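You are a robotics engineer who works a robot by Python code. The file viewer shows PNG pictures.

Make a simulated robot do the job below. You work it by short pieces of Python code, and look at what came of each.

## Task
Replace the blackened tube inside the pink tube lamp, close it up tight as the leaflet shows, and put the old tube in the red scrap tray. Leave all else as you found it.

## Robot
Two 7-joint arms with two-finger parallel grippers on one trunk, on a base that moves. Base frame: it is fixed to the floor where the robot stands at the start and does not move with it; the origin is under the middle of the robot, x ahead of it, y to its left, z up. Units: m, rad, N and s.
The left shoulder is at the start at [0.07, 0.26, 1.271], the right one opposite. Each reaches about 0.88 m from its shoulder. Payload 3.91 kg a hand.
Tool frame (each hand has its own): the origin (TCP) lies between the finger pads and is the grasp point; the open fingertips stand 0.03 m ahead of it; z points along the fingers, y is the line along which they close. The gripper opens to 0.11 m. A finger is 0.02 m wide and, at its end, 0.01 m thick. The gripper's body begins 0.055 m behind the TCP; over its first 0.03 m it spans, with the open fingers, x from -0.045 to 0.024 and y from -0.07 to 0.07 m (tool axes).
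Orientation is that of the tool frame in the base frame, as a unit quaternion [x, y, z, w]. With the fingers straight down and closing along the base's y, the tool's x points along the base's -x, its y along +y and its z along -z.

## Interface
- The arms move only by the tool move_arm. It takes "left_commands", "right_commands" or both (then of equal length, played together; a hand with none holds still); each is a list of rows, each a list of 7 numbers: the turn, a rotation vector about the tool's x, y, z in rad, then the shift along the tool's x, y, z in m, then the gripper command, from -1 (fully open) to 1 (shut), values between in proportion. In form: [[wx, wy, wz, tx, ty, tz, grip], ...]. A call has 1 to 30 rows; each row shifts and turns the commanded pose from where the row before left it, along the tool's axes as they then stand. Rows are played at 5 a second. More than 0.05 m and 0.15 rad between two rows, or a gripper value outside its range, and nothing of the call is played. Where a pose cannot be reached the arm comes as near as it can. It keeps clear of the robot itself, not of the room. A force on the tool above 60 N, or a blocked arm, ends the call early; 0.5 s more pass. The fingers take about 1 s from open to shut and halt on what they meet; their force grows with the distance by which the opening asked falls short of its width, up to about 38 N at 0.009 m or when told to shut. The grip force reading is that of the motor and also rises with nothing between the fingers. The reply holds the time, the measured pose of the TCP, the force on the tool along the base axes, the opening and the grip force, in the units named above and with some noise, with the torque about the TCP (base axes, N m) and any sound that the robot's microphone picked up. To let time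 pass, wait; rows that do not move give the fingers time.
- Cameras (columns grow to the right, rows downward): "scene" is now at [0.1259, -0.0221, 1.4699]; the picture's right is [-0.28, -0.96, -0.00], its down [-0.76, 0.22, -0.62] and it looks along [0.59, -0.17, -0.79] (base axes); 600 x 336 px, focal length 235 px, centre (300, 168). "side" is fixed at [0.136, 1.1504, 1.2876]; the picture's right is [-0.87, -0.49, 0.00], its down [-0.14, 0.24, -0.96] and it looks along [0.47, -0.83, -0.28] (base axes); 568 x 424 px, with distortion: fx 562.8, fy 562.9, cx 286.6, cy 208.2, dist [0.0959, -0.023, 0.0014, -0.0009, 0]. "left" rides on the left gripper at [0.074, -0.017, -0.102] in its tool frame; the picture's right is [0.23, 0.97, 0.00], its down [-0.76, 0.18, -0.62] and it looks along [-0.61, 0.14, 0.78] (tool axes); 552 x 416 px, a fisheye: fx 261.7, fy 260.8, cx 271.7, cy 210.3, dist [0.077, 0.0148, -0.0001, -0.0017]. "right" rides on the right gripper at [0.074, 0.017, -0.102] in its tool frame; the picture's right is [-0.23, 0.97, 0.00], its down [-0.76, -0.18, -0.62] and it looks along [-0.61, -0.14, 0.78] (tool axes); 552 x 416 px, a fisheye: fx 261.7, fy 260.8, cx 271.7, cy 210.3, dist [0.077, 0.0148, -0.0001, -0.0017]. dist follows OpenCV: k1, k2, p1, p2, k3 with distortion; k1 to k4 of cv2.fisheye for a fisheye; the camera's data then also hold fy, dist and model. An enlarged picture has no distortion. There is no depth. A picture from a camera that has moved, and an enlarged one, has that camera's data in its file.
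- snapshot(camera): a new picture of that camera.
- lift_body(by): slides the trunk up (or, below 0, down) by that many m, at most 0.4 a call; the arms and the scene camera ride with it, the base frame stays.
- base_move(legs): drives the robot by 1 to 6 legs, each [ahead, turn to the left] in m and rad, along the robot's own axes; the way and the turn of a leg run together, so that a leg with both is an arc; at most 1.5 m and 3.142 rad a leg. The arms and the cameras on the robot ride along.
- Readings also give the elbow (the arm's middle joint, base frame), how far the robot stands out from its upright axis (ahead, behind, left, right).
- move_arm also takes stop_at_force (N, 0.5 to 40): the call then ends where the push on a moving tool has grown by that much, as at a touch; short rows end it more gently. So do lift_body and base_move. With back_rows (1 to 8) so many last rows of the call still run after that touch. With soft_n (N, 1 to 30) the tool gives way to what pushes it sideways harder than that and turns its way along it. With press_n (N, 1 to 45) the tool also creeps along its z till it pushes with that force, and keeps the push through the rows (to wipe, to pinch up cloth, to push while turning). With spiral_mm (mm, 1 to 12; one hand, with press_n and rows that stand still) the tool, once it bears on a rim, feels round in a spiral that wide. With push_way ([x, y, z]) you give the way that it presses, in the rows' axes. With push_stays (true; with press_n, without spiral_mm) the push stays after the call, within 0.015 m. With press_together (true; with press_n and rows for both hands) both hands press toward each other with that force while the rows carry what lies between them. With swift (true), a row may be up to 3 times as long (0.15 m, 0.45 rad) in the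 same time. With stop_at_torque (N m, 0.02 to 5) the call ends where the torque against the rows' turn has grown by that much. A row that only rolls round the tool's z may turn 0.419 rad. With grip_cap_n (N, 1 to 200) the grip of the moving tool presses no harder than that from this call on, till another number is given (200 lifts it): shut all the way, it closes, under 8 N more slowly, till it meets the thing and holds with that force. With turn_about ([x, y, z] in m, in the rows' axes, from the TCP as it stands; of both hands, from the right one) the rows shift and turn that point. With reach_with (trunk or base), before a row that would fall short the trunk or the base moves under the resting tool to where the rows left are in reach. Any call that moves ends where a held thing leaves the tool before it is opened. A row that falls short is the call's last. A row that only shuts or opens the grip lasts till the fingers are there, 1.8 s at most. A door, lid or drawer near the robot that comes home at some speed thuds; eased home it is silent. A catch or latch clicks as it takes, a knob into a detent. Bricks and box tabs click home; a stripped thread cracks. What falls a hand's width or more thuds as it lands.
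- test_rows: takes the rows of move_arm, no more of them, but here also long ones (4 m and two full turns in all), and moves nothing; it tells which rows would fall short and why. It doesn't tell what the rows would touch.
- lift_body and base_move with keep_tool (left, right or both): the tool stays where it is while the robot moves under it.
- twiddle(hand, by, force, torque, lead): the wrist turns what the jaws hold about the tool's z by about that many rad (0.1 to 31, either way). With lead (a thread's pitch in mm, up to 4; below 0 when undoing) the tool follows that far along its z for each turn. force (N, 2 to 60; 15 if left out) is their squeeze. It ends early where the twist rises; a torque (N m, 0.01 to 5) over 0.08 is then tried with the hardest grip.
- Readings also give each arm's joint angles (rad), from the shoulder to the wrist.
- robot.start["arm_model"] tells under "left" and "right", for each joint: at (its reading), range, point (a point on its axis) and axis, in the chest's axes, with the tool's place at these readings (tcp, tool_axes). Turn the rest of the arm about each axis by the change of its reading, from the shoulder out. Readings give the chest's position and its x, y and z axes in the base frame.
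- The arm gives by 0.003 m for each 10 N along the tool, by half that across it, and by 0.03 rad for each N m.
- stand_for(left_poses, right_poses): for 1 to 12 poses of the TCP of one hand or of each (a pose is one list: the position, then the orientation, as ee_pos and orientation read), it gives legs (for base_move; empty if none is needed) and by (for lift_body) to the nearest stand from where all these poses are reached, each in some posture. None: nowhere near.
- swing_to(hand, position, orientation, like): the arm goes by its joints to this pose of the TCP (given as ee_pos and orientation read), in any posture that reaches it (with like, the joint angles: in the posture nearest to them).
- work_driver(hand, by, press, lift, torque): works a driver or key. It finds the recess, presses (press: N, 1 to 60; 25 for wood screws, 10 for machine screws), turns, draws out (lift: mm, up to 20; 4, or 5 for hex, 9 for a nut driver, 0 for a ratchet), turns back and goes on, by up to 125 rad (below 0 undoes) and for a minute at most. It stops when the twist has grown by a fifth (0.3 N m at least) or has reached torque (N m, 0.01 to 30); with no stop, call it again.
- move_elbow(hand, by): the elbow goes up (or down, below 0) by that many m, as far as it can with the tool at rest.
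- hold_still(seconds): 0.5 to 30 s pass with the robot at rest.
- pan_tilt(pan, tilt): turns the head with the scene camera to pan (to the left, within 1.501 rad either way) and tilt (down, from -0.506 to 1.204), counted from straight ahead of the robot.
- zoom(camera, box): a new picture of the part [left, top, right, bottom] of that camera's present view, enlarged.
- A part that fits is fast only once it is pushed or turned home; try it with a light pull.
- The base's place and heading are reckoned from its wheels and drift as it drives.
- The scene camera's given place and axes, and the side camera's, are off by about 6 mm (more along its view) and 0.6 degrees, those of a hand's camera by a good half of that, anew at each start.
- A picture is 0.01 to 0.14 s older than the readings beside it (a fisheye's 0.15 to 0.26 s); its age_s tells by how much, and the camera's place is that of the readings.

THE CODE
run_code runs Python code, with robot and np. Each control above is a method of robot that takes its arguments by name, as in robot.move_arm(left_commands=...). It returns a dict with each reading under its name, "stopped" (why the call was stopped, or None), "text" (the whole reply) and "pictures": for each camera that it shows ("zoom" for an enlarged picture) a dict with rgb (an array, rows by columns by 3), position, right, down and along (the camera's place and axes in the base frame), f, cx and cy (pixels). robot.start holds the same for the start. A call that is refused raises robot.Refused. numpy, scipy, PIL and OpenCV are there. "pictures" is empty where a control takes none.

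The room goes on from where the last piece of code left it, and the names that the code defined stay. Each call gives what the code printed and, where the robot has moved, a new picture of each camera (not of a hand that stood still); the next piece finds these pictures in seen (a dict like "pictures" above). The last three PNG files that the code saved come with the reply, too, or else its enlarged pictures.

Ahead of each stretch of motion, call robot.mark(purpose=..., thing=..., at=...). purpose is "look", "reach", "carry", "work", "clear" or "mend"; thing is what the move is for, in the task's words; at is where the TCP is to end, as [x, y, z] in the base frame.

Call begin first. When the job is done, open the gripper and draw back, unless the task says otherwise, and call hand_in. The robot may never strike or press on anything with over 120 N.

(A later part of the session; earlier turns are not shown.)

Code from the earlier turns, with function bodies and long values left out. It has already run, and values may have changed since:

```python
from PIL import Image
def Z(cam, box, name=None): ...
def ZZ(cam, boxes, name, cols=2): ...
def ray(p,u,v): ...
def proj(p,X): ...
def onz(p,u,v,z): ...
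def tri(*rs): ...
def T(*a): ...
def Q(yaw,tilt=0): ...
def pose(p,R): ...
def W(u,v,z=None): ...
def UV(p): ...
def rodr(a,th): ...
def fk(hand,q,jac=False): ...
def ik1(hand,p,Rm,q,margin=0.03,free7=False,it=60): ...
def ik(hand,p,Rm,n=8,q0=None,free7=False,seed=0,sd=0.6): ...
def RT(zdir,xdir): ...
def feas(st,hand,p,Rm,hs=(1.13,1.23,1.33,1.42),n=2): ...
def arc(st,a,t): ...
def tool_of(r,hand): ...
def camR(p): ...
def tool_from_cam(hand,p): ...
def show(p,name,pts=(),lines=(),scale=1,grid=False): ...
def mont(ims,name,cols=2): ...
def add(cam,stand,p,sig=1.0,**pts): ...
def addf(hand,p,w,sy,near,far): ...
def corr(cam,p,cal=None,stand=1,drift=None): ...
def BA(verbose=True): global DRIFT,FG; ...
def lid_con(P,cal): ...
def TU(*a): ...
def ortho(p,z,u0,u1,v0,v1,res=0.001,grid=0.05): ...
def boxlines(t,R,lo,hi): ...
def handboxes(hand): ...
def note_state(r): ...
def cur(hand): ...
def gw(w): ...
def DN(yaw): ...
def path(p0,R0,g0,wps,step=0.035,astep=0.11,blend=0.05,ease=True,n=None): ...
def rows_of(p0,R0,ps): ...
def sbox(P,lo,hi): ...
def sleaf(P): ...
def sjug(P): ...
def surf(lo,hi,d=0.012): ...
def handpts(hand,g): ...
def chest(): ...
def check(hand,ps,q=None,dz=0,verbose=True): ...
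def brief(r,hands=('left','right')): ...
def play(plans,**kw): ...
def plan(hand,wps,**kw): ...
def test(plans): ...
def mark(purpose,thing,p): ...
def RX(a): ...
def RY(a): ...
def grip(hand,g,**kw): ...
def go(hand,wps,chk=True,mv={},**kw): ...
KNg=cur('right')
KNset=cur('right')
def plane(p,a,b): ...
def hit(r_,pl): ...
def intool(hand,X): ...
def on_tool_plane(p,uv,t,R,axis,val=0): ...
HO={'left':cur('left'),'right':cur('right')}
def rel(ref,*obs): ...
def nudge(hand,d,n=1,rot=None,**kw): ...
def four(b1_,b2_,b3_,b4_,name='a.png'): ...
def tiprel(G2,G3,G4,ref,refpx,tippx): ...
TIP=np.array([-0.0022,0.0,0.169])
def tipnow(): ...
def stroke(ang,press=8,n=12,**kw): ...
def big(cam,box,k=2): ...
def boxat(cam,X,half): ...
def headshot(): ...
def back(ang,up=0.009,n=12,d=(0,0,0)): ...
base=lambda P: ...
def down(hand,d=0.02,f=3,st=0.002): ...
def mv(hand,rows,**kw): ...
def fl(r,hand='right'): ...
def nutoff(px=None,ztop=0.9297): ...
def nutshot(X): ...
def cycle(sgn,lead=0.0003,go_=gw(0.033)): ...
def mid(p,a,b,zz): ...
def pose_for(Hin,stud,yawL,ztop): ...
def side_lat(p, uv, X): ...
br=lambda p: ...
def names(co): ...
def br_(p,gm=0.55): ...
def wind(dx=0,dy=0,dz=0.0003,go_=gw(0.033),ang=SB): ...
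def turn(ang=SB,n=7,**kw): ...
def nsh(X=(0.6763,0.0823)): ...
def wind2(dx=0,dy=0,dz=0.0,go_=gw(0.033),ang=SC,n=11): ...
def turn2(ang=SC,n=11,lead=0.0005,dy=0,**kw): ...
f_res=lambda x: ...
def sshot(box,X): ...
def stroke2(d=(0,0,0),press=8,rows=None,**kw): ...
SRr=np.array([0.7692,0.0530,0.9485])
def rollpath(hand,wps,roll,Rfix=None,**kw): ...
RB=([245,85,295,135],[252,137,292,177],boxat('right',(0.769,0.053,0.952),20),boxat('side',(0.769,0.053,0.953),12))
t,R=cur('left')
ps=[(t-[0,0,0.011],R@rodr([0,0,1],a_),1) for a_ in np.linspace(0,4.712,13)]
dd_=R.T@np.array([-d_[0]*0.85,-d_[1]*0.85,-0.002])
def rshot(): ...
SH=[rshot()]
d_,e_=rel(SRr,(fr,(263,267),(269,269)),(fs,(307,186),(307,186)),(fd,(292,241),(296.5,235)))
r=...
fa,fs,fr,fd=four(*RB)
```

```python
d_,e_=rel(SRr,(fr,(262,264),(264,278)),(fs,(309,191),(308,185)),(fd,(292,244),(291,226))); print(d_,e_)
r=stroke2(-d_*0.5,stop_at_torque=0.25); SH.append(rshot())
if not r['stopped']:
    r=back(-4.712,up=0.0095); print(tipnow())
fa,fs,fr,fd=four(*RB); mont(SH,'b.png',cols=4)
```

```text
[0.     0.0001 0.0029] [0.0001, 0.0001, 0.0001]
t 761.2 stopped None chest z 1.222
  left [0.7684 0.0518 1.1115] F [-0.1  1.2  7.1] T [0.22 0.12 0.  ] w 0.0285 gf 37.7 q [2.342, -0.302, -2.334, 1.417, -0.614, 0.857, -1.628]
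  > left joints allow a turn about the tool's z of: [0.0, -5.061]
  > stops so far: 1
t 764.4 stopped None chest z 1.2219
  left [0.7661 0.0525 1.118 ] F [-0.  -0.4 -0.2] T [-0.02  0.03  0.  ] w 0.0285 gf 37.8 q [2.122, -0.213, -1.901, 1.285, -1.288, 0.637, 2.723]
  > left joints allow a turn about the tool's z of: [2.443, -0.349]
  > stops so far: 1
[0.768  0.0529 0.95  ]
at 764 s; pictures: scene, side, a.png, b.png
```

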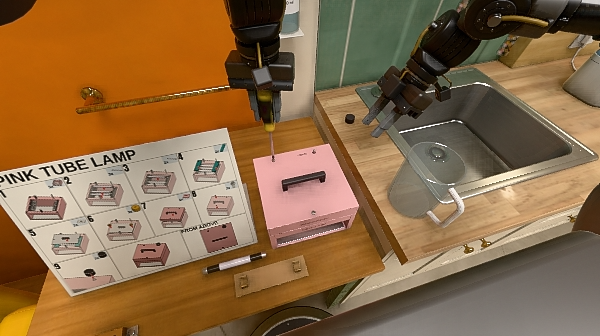

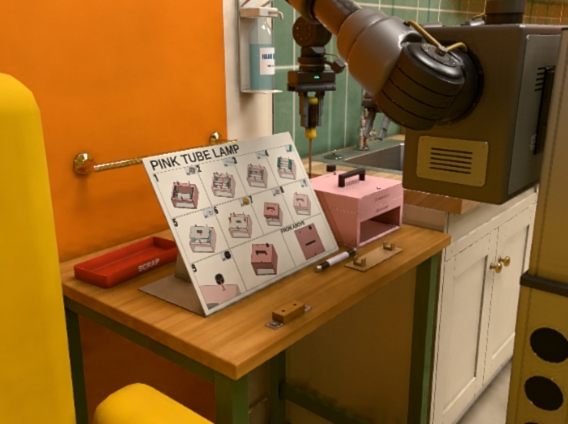

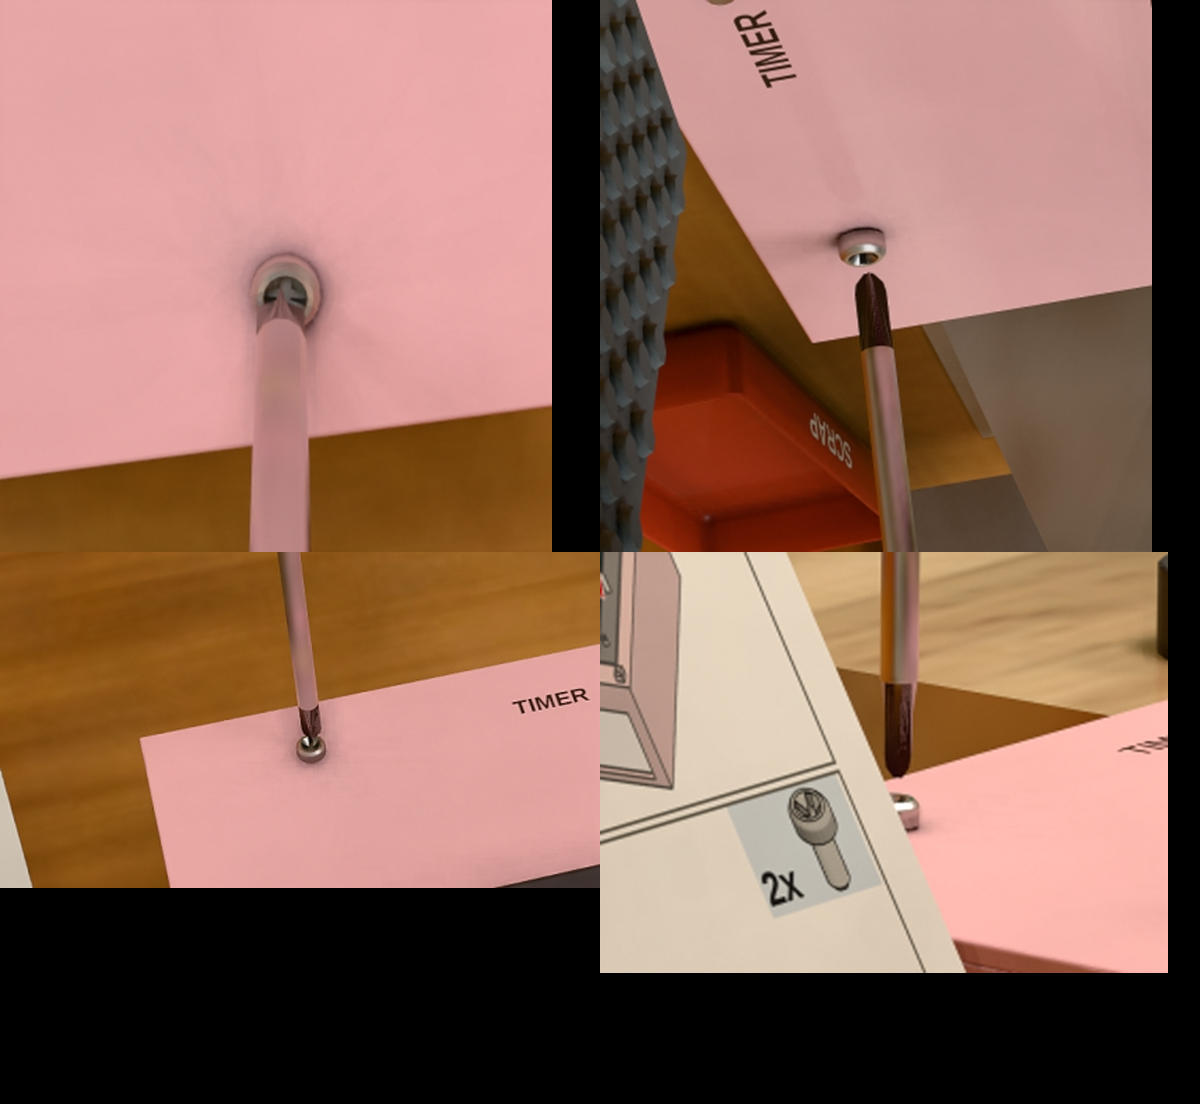

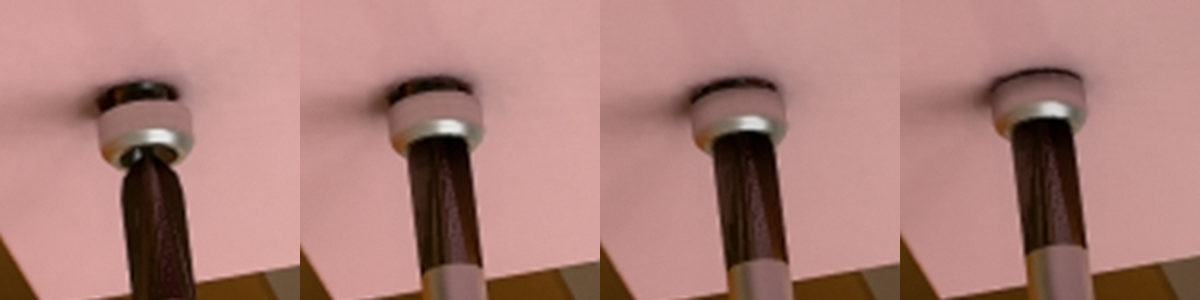

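```python
d_,e_=rel(SRr,(fr,(262,259),(269,273)),(fs,(311,191),(311,185)),(fd,(292,248),(298,226))); print(d_,e_)
r=stroke2(-d_*0.7,press=10,stop_at_torque=0.3); SH.append(rshot())
if not r['stopped']:
    r=back(-np.pi,up=0.0095,n=8); print(tipnow())
fa,fs,fr,fd=four(*RB); mont(SH,'b.png',cols=5)
```

```text
[-0.0009 -0.0003  0.0036] [0.0003, 0.0002, 0.0002]
t 768.0 stopped None chest z 1.2218
  left [0.7675 0.0517 1.1109] F [-1.1  1.4  8.9] T [0.27 0.14 0.  ] w 0.0285 gf 38.6 q [2.34, -0.309, -2.337, 1.412, -0.616, 0.86, -1.627]
  > left joints allow a turn about the tool's z of: [0.0, -5.061]
  > stops so far: 1
t 770.7 stopped None chest z 1.2232
  left [0.7703 0.0549 1.1173] F [-0.4  0.   0.3] T [ 0.02  0.01 -0.03] w 0.0285 gf 38.1 q [2.131, -0.218, -1.943, 1.276, -1.251, 0.665, 1.147]
  > left joints allow a turn about the tool's z of: [2.269, -1.92]
  > stops so far: 1
[0.7693 0.0535 0.9497]
at 771 s; pictures: scene, left, side, a.png, b.png
```

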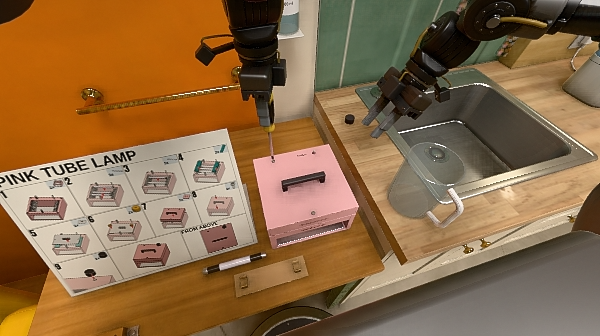

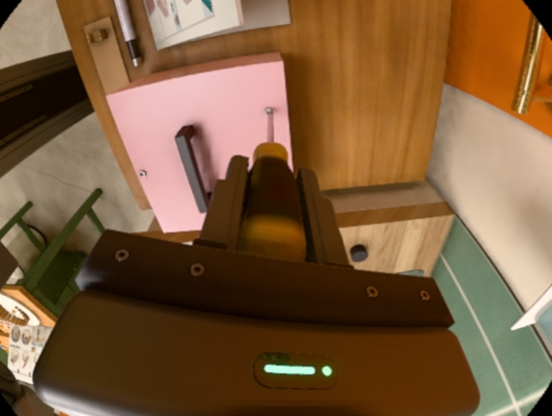

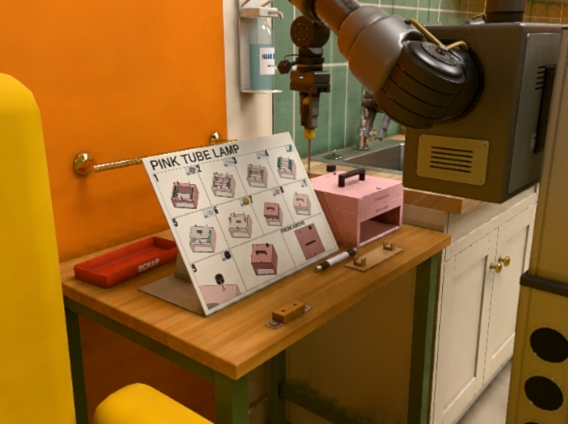

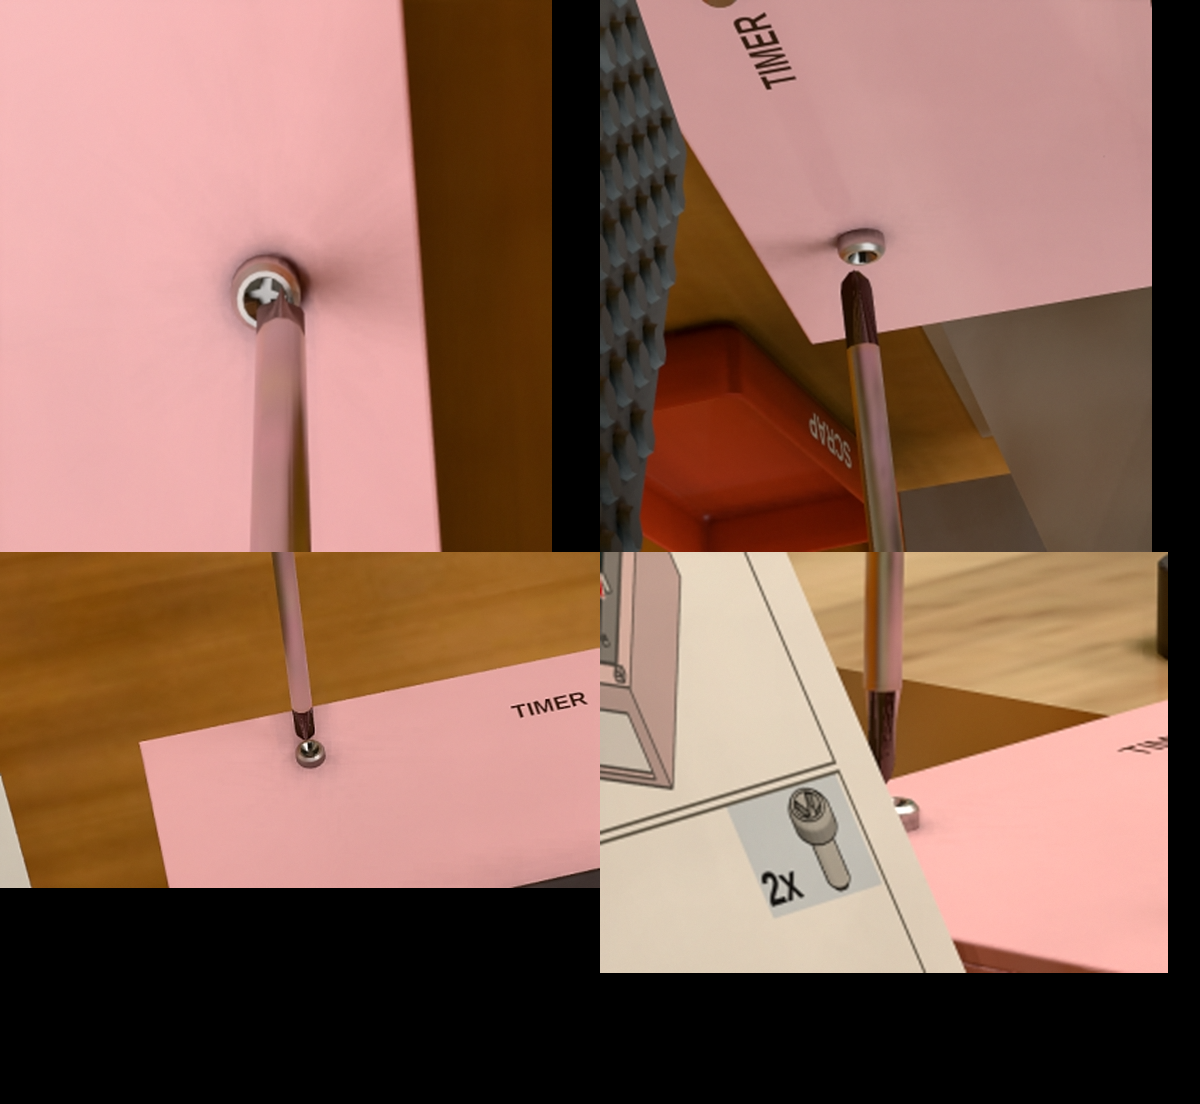

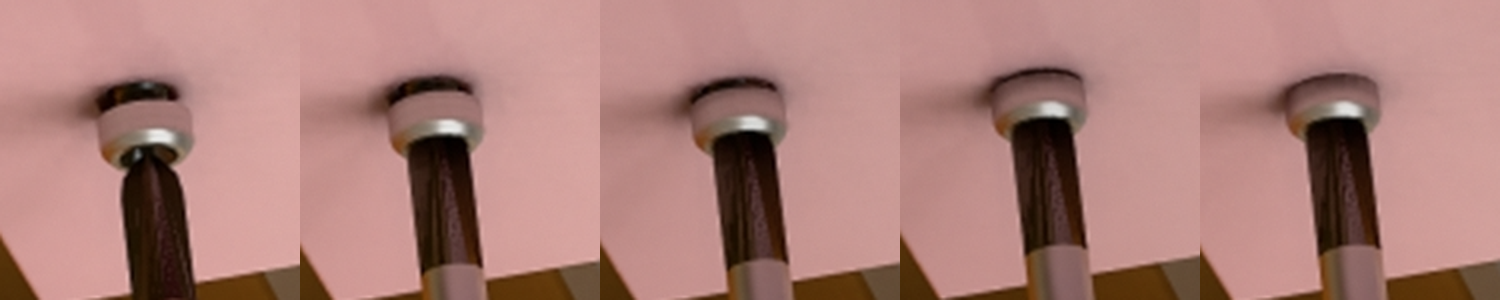

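```python
d_,e_=rel(SRr,(fr,(262,257),(257,270)),(fs,(310,195),(305,188)),(fd,(292,252),(281,232))); print(d_,e_)
rows_=[[0,0,0,0,0,0.001,1]]+[[0,0,0.1,0,0,0,1]]*5+[[0,0,0.06,0,0,0,1]]*19
r=stroke2(-d_*0.85,press=18,rows=rows_,stop_at_torque=0.5); SH.append(rshot())
fa,fs,fr,fd=four(*RB); mont(SH,'b.png',cols=6)
```

```text
[0.0014 0.0009 0.0026] [0.0005, 0.0004, 0.0007]
t 779.7 stopped stopped in row 24 (left hand): the torque grew by the amount asked; the commanded pose is now the measured one chest z 1.2229
  left [0.7711 0.0523 1.1116] F [-1.1  0.7 -0.7] T [0.09 0.11 0.03] w 0.0285 gf 38.4 q [2.232, -0.258, -2.142, 1.347, -0.962, 0.782, -0.016]
  > left joints allow a turn about the tool's z of: [1.047, -3.142]
  > stops so far: 1
  > stopped in row 24 (left hand): the torque grew by the amount asked; the commanded pose is now the measured one
at 780 s; pictures: scene, left, side, a.png, b.png
```

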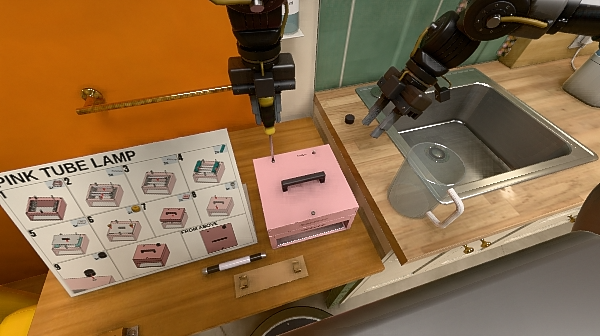

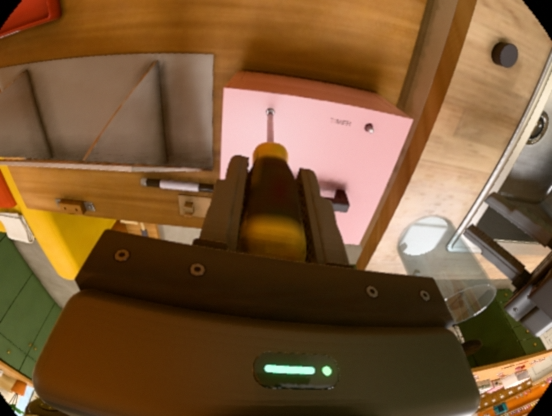

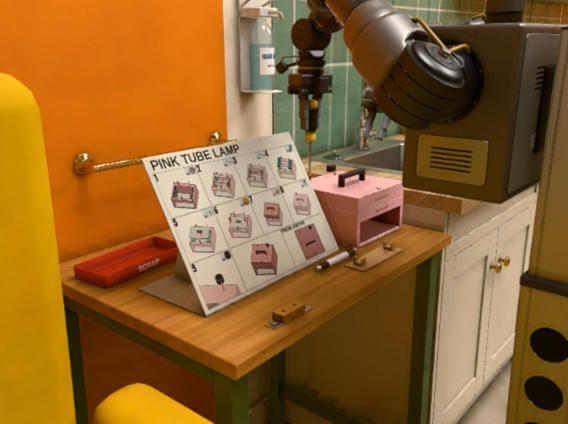

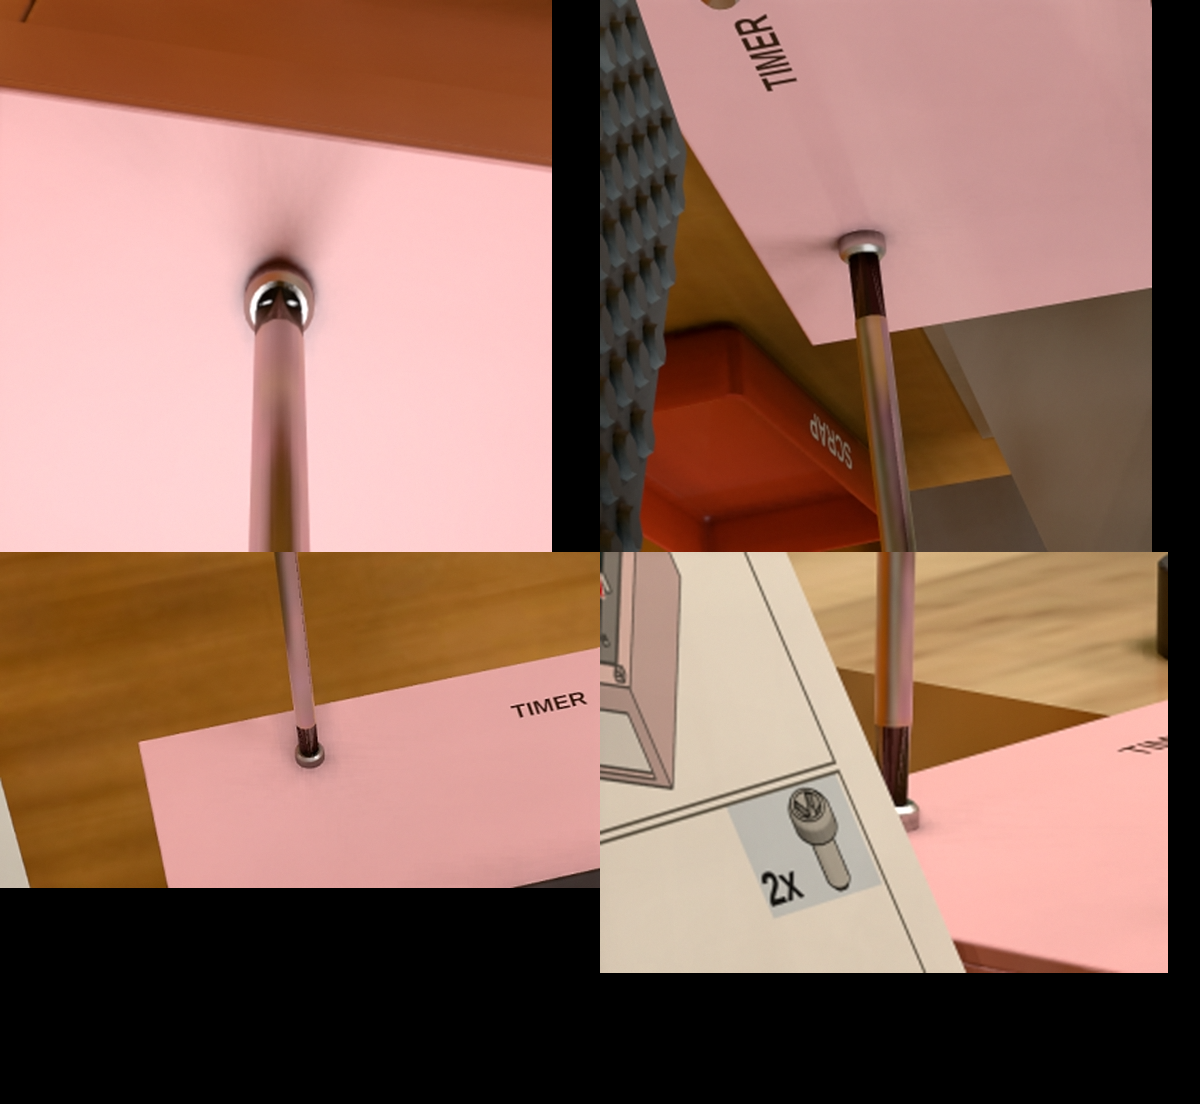

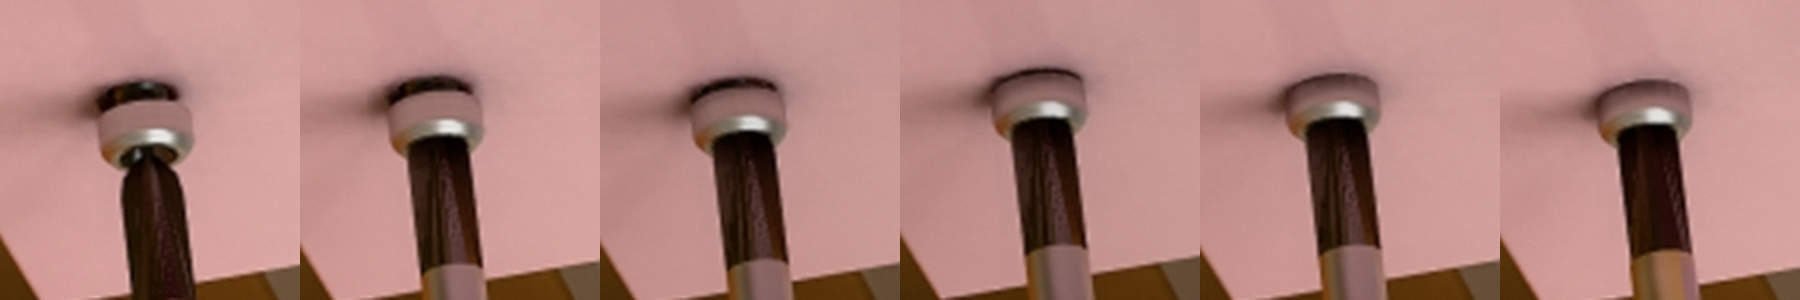

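```python
kq=corr('scene',Z('scene',[330,105,380,140])); kr=corr('right',Z('right',[25,40,90,105])); ks=corr('side',Z('side',boxat('side',(0.768,-0.056,0.95),14)),stand=0); kt=corr('scene',Z('scene',[295,135,335,170]))
mont([br_(x,0.8) for x in (kq,kr,ks,kt)],'a.png')
print(HO if not isinstance(HO,dict) else {k_:v_ for k_,v_ in HO.items()}); print(KNset,KNg)
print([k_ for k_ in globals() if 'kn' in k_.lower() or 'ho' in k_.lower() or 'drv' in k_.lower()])
print(cur('left'))
```

```text
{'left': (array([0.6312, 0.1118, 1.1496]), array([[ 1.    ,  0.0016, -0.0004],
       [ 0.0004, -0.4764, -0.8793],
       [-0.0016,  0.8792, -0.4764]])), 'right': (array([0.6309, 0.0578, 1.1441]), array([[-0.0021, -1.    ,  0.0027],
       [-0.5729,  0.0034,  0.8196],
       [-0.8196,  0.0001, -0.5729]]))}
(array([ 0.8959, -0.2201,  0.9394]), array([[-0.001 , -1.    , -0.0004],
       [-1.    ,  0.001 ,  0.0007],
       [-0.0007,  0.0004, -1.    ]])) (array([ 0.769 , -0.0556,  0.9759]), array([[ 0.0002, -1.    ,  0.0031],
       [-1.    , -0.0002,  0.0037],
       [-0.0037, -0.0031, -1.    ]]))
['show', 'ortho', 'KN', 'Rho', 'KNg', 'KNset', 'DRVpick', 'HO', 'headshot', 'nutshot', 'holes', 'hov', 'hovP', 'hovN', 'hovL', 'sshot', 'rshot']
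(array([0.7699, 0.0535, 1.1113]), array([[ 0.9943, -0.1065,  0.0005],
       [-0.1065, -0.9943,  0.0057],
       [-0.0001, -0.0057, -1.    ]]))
at 780 s; pictures: a.png
```

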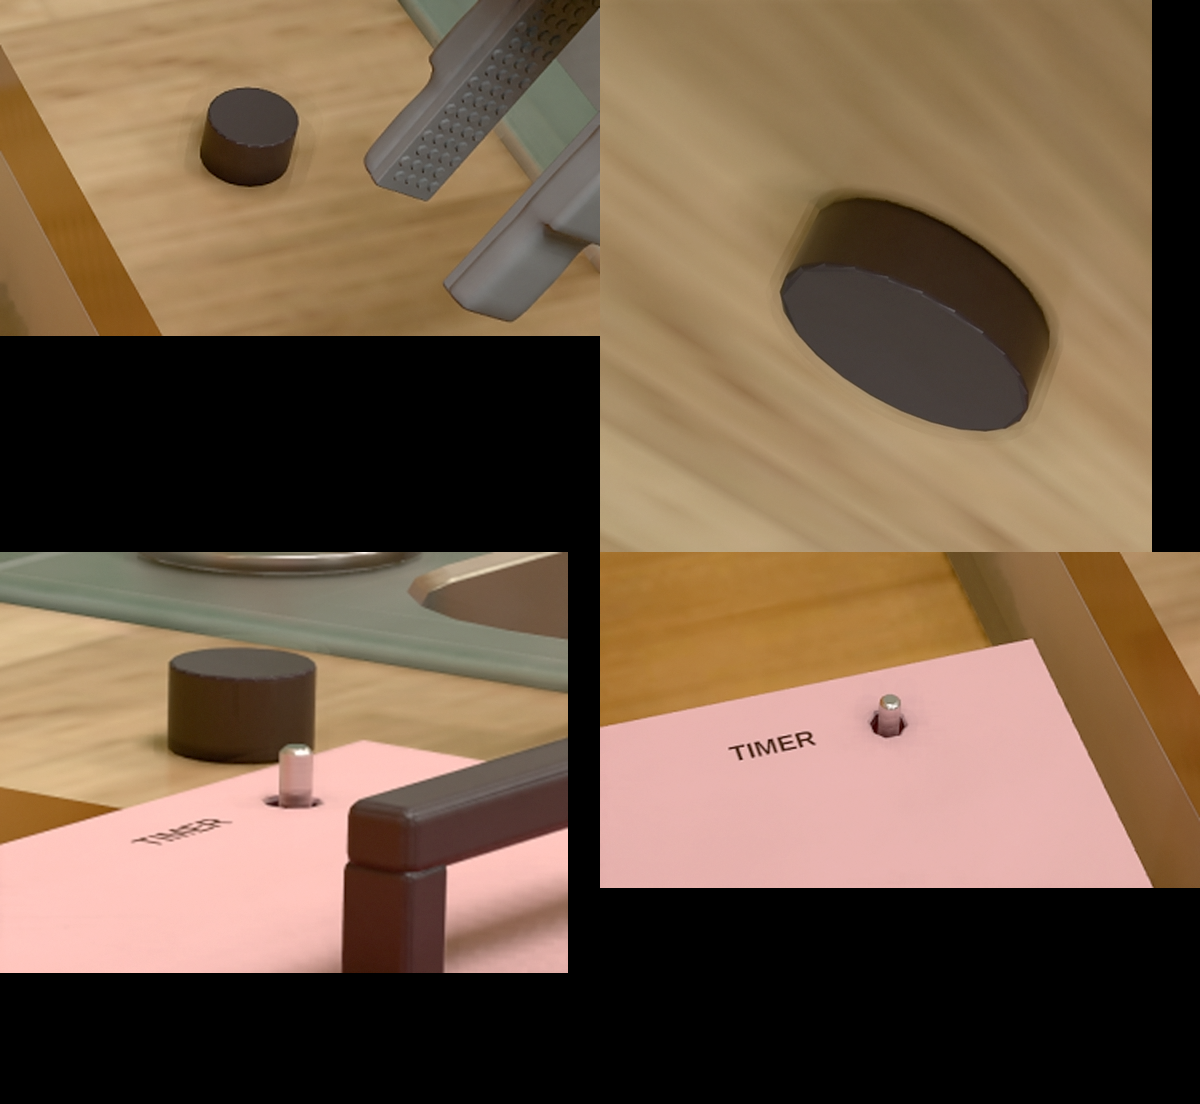

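```python
KT,e1=TU((kq,253,117),(kr,305,347),(ks,242,112)); SHF,e2=TU((kt,290,150),(ks,295,196)); print(KT,e1,SHF,e2)
tl,Rl_=cur('left'); HLp,HLR=HO['left']; HLR=RX(-61.5)@DN(-180)
plL=plan('left',[((tl[0],tl[1],1.165),None,None,0.025),((0.70,0.085,1.175),RX(-28)@DN(-183),None,0.04),(HLp,HLR)],step=0.03,astep=0.1,n=18)
check('left',plL[2]); print(np.array([p_+R_@TIP for p_,R_,_ in plL[2]]).round(3)[::2])
KNgo=np.array([0.8962,-0.2200,0.9445])
plR=plan('right',[((0.885,-0.218,1.02),DN(90),gw(0.042),0.04),(KNgo,DN(90))],step=0.03,astep=0.1,n=14)
check('right',plR[2]); test({'left':plL,'right':plR})
print(np.abs(np.array(rows_of(*plL))).max(0),np.abs(np.array(rows_of(*plR))).max(0))
```

```text
[ 0.8951 -0.2212  0.924 ] [0.0007, 0.0017, 0.001] [ 0.7679 -0.0567  0.9526] [0.0004, 0.0004]
left 18 rows; ik fails [] q end [ 1.84  0.64 -1.7   2.37 -0.38 -0.06  0.22] elbow [0.636 0.579 1.303] near {}
[[ 0.768  0.055  0.95 ]
 [ 0.763  0.052  0.988]
 [ 0.742  0.036  1.002]
 [ 0.721  0.021  1.011]
 [ 0.701  0.006  1.02 ]
 [ 0.682 -0.007  1.03 ]
 [ 0.664 -0.02   1.041]
 [ 0.647 -0.03   1.054]
 [ 0.632 -0.036  1.066]]
right 14 rows; ik fails [] q end [ 1.81  0.44 -2.25  1.15 -1.11  0.42  0.73] elbow [ 0.673 -0.283  1.286] near {('counter', 'finger'): (0.006, 13)}
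every row is in reach
[0.0745 0.0058 0.008  0.0109 0.0045 0.0215 1.    ] [0.0001 0.0612 0.0003 0.0047 0.018  0.0186 0.3759]
at 780 s; pictures: scene, side
```

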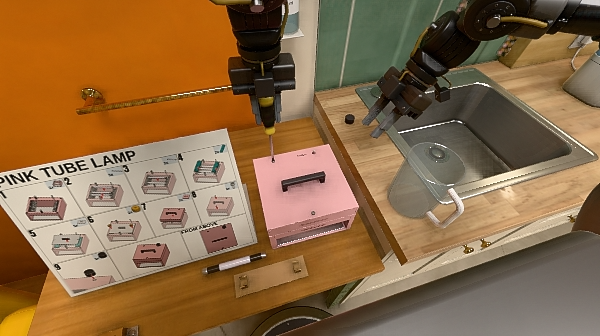

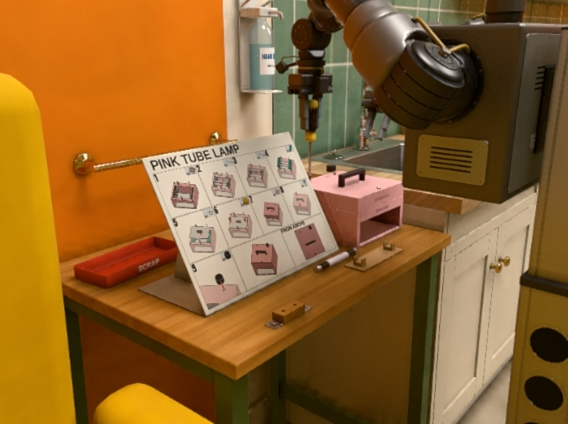

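```python
mark('reach','timer knob',KNgo)
r=play({'left':plL,'right':plR}); t,R=cur('right'); print(t,R,cur('left'))
t,R,pn=nutoff(); Image.fromarray(pn['rgb']).save('a.png')
```

```text
t 783.9 stopped None chest z 1.2236
  left [0.6328 0.1112 1.1503] F [ 0.7  0.3 -0.8] T [ 0.03 -0.01  0.01] w 0.0285 gf 38.1 q [1.845, 0.639, -1.721, 2.363, -0.367, -0.049, 0.215]
  right [ 0.896  -0.2202  0.9462] F [-0.4 -0.4  0.5] T [0.01 0.01 0.  ] w 0.0424 gf 0.1 q [1.789, 0.452, -2.201, 1.138, -1.152, 0.396, 0.709]
  > left joints allow a turn about the tool's z of: [3.142, -2.793]
  > right joints allow a turn about the tool's z of: [2.443, -3.84]
  > stops so far: 1
[ 0.8957 -0.2197  0.9438] [[-0.0004 -1.      0.0025]
 [-1.      0.0005  0.0022]
 [-0.0022 -0.0025 -1.    ]] (array([0.6317, 0.1118, 1.1501]), array([[ 1.    ,  0.001 , -0.0036],
       [-0.0027, -0.4761, -0.8794],
       [-0.0026,  0.8794, -0.4761]]))
at 784 s; pictures: scene, right, left, side, a.png
```

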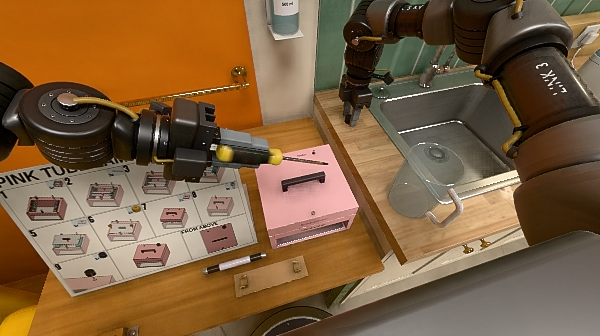

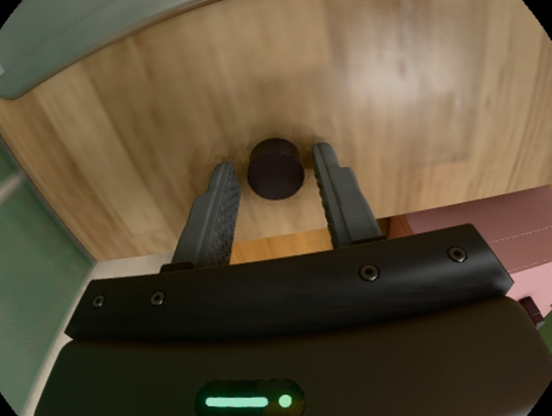

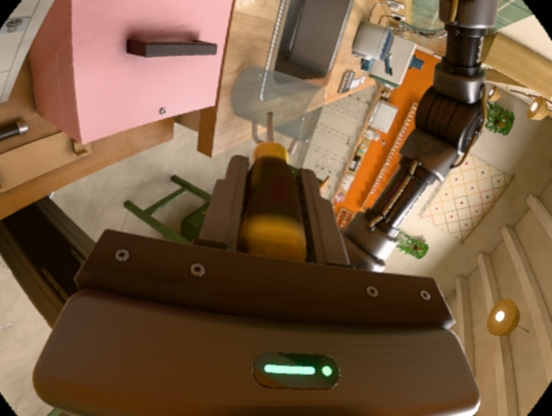

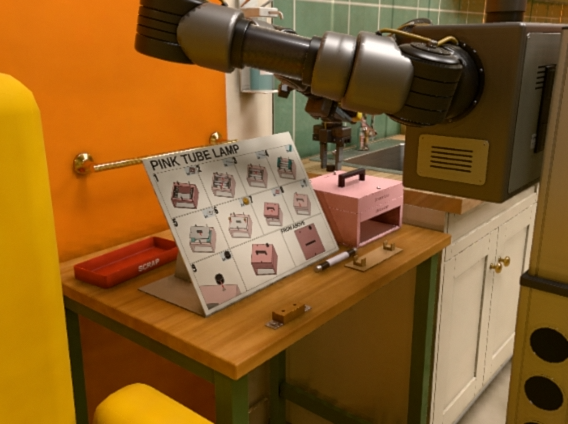

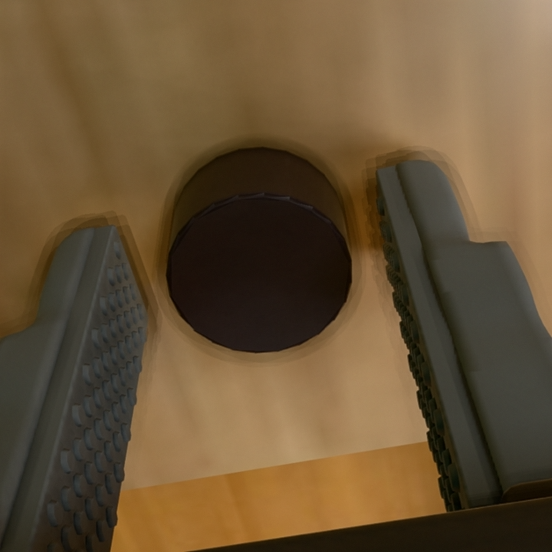

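```python
o_=on_tool_plane(pn,(260,277),t,R,2,t[2]-0.924); print(o_)
r=mv('right',[[0,0,0,0,float(np.clip(o_[1],-0.001,0.001)),0.0015,gw(0.036)],[0,0,0,0,0,0,1]]); fl(r)
t,R,pn=nutoff(); tK=t.copy(); pnK=pn; print(t)
kt0=corr('scene',Z('scene',[295,135,335,170]))
if abs(r['right_grip_width']-0.029)<0.003:
    RK=DN(89.3); hovK=np.array([0.7680,-0.0565,0.9945])
    wps=[((t[0]-0.003,t[1]+0.003,1.005),None,None,0.03),((hovK[0]+0.003,hovK[1]-0.004,1.018),RK,None,0.018),(hovK,RK)]
    pl=plan('right',wps,step=0.03); check('right',pl[2])
    mark('carry','timer knob',np.r_[hovK[:2],0.979])
    r=play({'right':pl}); t,R=cur('right'); print(t,R)
    pn=corr('right',Z('right',[200,100,360,260])); zs=corr('side',Z('side',boxat('side',(0.768,-0.056,0.957),14)),stand=0); h2=corr('scene',Z('scene',[295,135,335,170]))
    mont([br_(pn,0.7),br_(zs,0.7),br_(h2,0.8),br_(kt0,1)],'a.png')
```

```text
[0.0001 0.0009 0.0198]
z 0.942 F [-0.   0.1  1.4] T [0.01 0.01 0.03] w 0.0286 gf 38.2 None 
[ 0.8946 -0.219   0.942 ]
right 12 rows; ik fails [] q end [ 1.88  0.4  -1.94  1.83 -1.26  0.21  1.42] elbow [ 0.671 -0.265  1.323] near {('counter', 'finger'): (0.013, 0), ('lamp', 'finger'): (0.02, 11), ('posts', 'finger'): (0.012, 11)}
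t 787.6 stopped None chest z 1.2254
  right [ 0.7643 -0.0568  0.9976] F [-0.7  0.2  0.1] T [ 0.02 -0.03  0.  ] w 0.0286 gf 38.1 q [1.909, 0.398, -1.979, 1.848, -1.225, 0.225, 1.443]
  > right joints allow a turn about the tool's z of: [1.571, -4.538]
  > stops so far: 1
[ 0.764  -0.0566  0.9955] [[-0.0163 -0.9999  0.0007]
 [-0.9999  0.0163 -0.001 ]
 [ 0.001  -0.0007 -1.    ]]
at 788 s; pictures: scene, right, side, a.png
```

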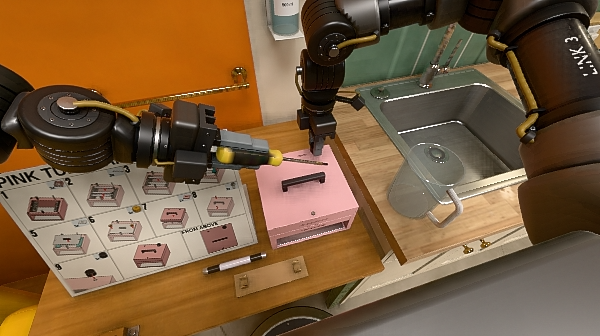

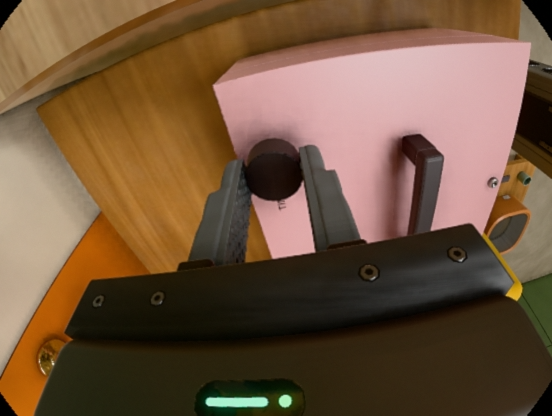

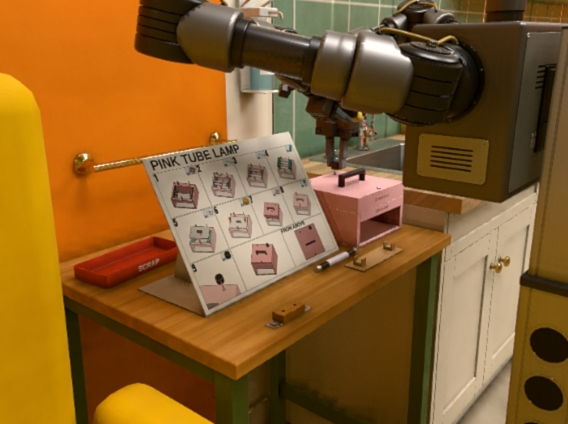

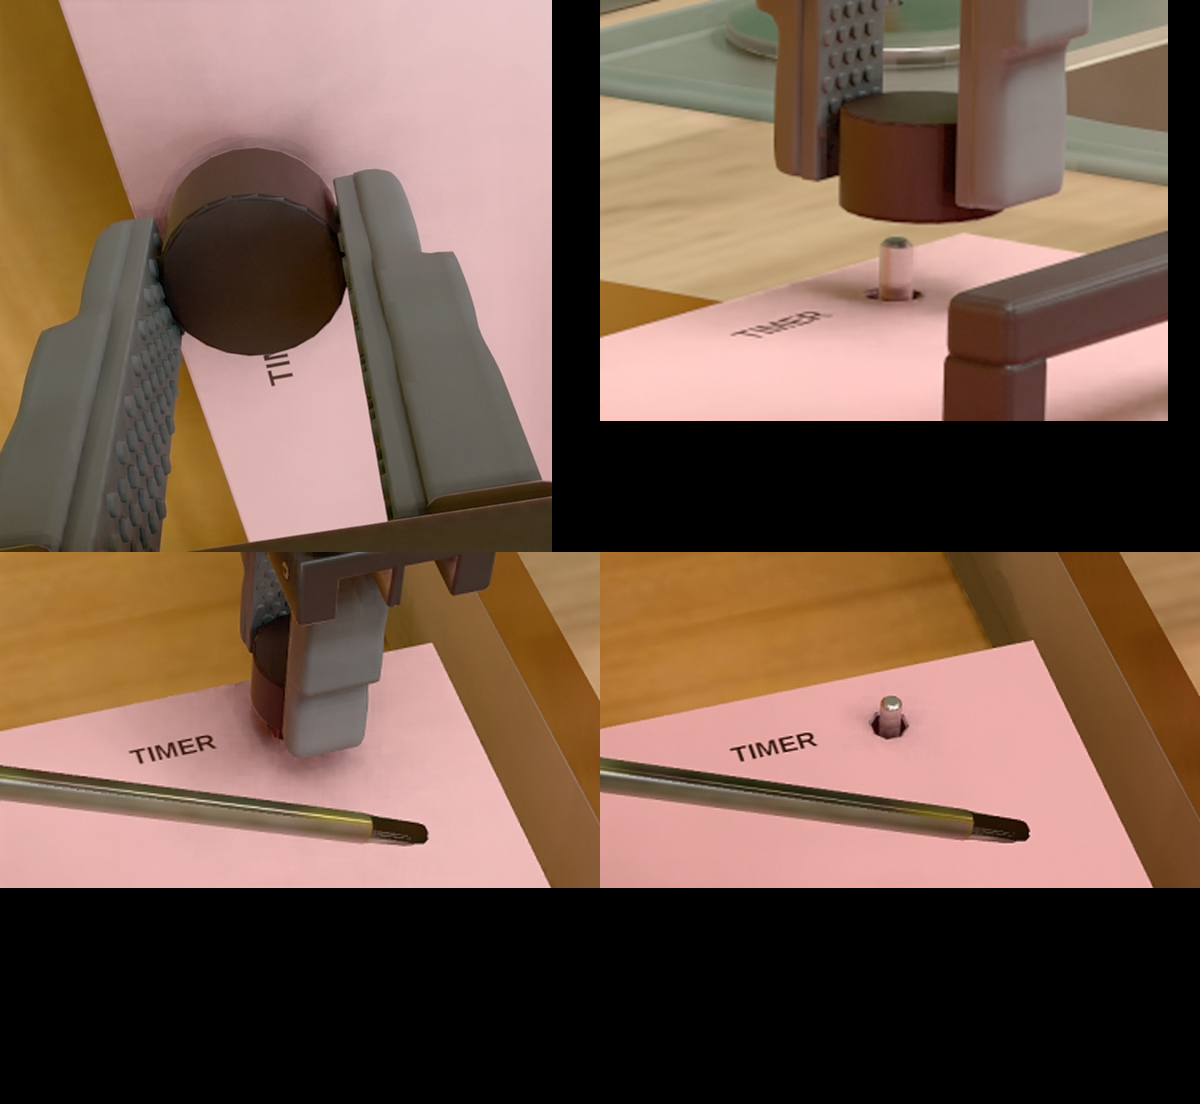

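```python
S0=np.array([0.7679,-0.0567,0.953])
a1=side_lat(zs,(240,165),S0+[0,0,0.014])[0]-side_lat(zs,(296,265),S0-[0,0,0.003])[0]; print('side: centre off',a1+0.0145, side_lat(zs,(296,265),S0)[1])
b1=side_lat(h2,(252,125),S0+[0,0,0.014]); b0=side_lat(kt0,(291,151),S0); print('scene',b1,b0,b1[0]-b0[0])
cor=UV(onz(kt0,433,89,0.9432)); shb=UV(onz(kt0,291,151,0.953)); print(cor,shb,UV(onz(h2,432,91,0.9432)))
k1=corr('right',Z('right',[195,65,235,105])); k2=corr('right',Z('right',[470,160,516,206]))
mont([br_(k1,0.8),br_(k2,0.8)],'a.png')
print('knob in tool',on_tool_plane(pn,(254,281),t,R,2,tK[2]-0.924))
```

```text
side: centre off 0.0040999999999999995 [-0.83 -0.56  0.  ]
scene (-0.0107, array([-0.34, -0.94,  0.  ])) (0.0003, array([-0.37, -0.93,  0.  ])) -0.011
[ 0.7866 -0.1067  0.9432] [ 0.7671 -0.0567  0.953 ] [ 0.7867 -0.1067  0.9432]
knob in tool [0.0006 0.0001 0.018 ]
at 788 s; pictures: a.png
```

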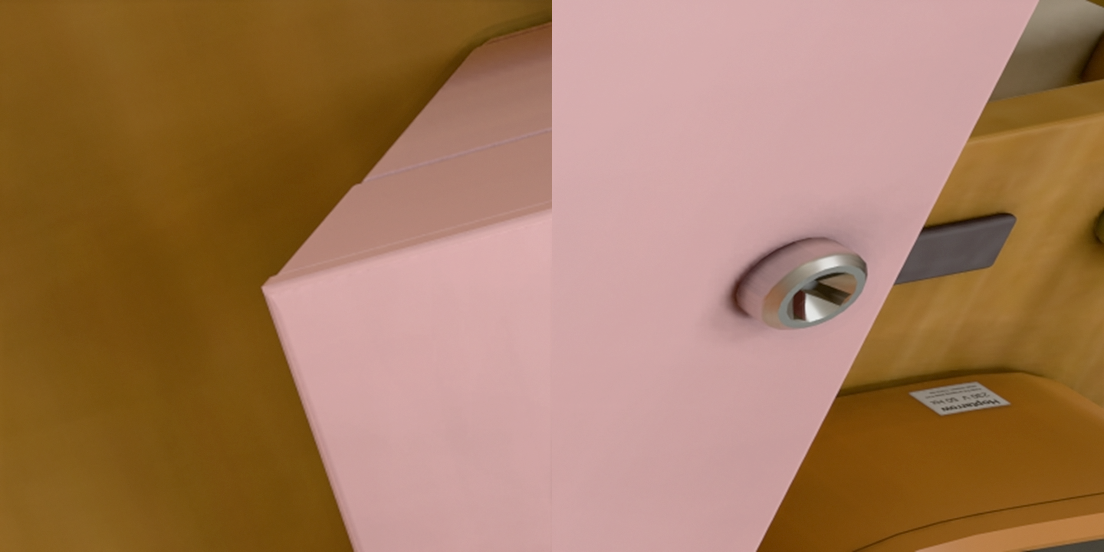

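```python
t1,R1=tool_from_cam('right',robot.snapshot(camera='right')['pictures']['right'])
c1=UV(onz(k1,262,289,0.9432)); f1=UV(onz(k2,269,297,0.9466)); kk=UV(onz(corr('right',Z('right',[200,100,360,260])),254,281,t[2]-0.018))
print(c1,f1,kk,'knob-corner',kk-c1,'shaft-corner',shb-cor,'knob-screw',kk-f1,'shaft-screw',S0-np.array([0.6003,0.0002,0.9466]))
```

```text
[ 0.7876 -0.1046  0.9432] [0.6001 0.002  0.9466] [ 0.7639 -0.0573  0.9775] knob-corner [-0.0236  0.0473  0.0343] shaft-corner [-0.0195  0.05    0.0098] knob-screw [ 0.1638 -0.0593  0.0309] shaft-screw [ 0.1676 -0.0569  0.0064]
at 788 s; pictures: 1402_zoom.png
```

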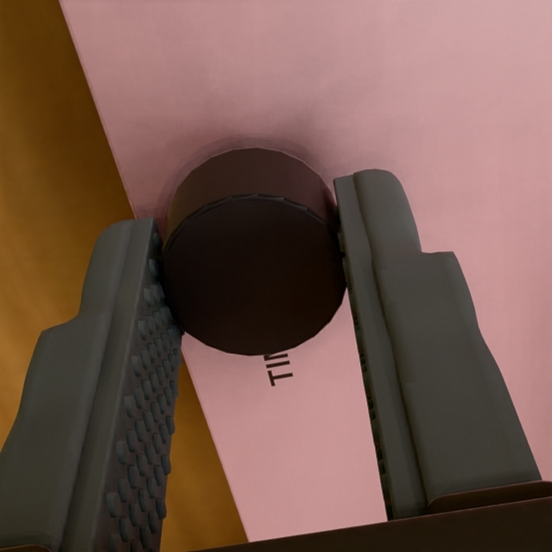

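```python
t,R=cur('right')
rows=[[0,0,0,*(R.T@np.array([0.0032,0.0022,-0.002])),1]]+[[0,0,0,0,0,0.002,1]]*6
r=mv('right',rows,stop_at_force=3.5); fl(r); t,R=cur('right'); print(t, UV(np.array(r['right_ee_pos'])))
pn=corr('right',Z('right',[200,100,360,260])); zs=corr('side',Z('side',boxat('side',(0.768,-0.056,0.957),14)),stand=0); h2=corr('scene',Z('scene',[295,135,335,170])); k1=corr('right',Z('right',[195,65,235,105]))
mont([br_(pn,0.7),br_(zs,0.7),br_(h2,0.8),br_(k1,1)],'a.png')
```

```text
z 0.9893 F [ 0.   1.  -0.1] T [-0.01  0.04  0.02] w 0.0286 gf 38.2 stopped in row 5 (right hand): the force on the tool changed by as much as was asked; the commanded pose now lies on the row's line, as far along as the tool got 
[ 0.7706 -0.0559  0.9893] [ 0.77   -0.0538  0.9908]
at 789 s; pictures: scene, right, side, a.png
```

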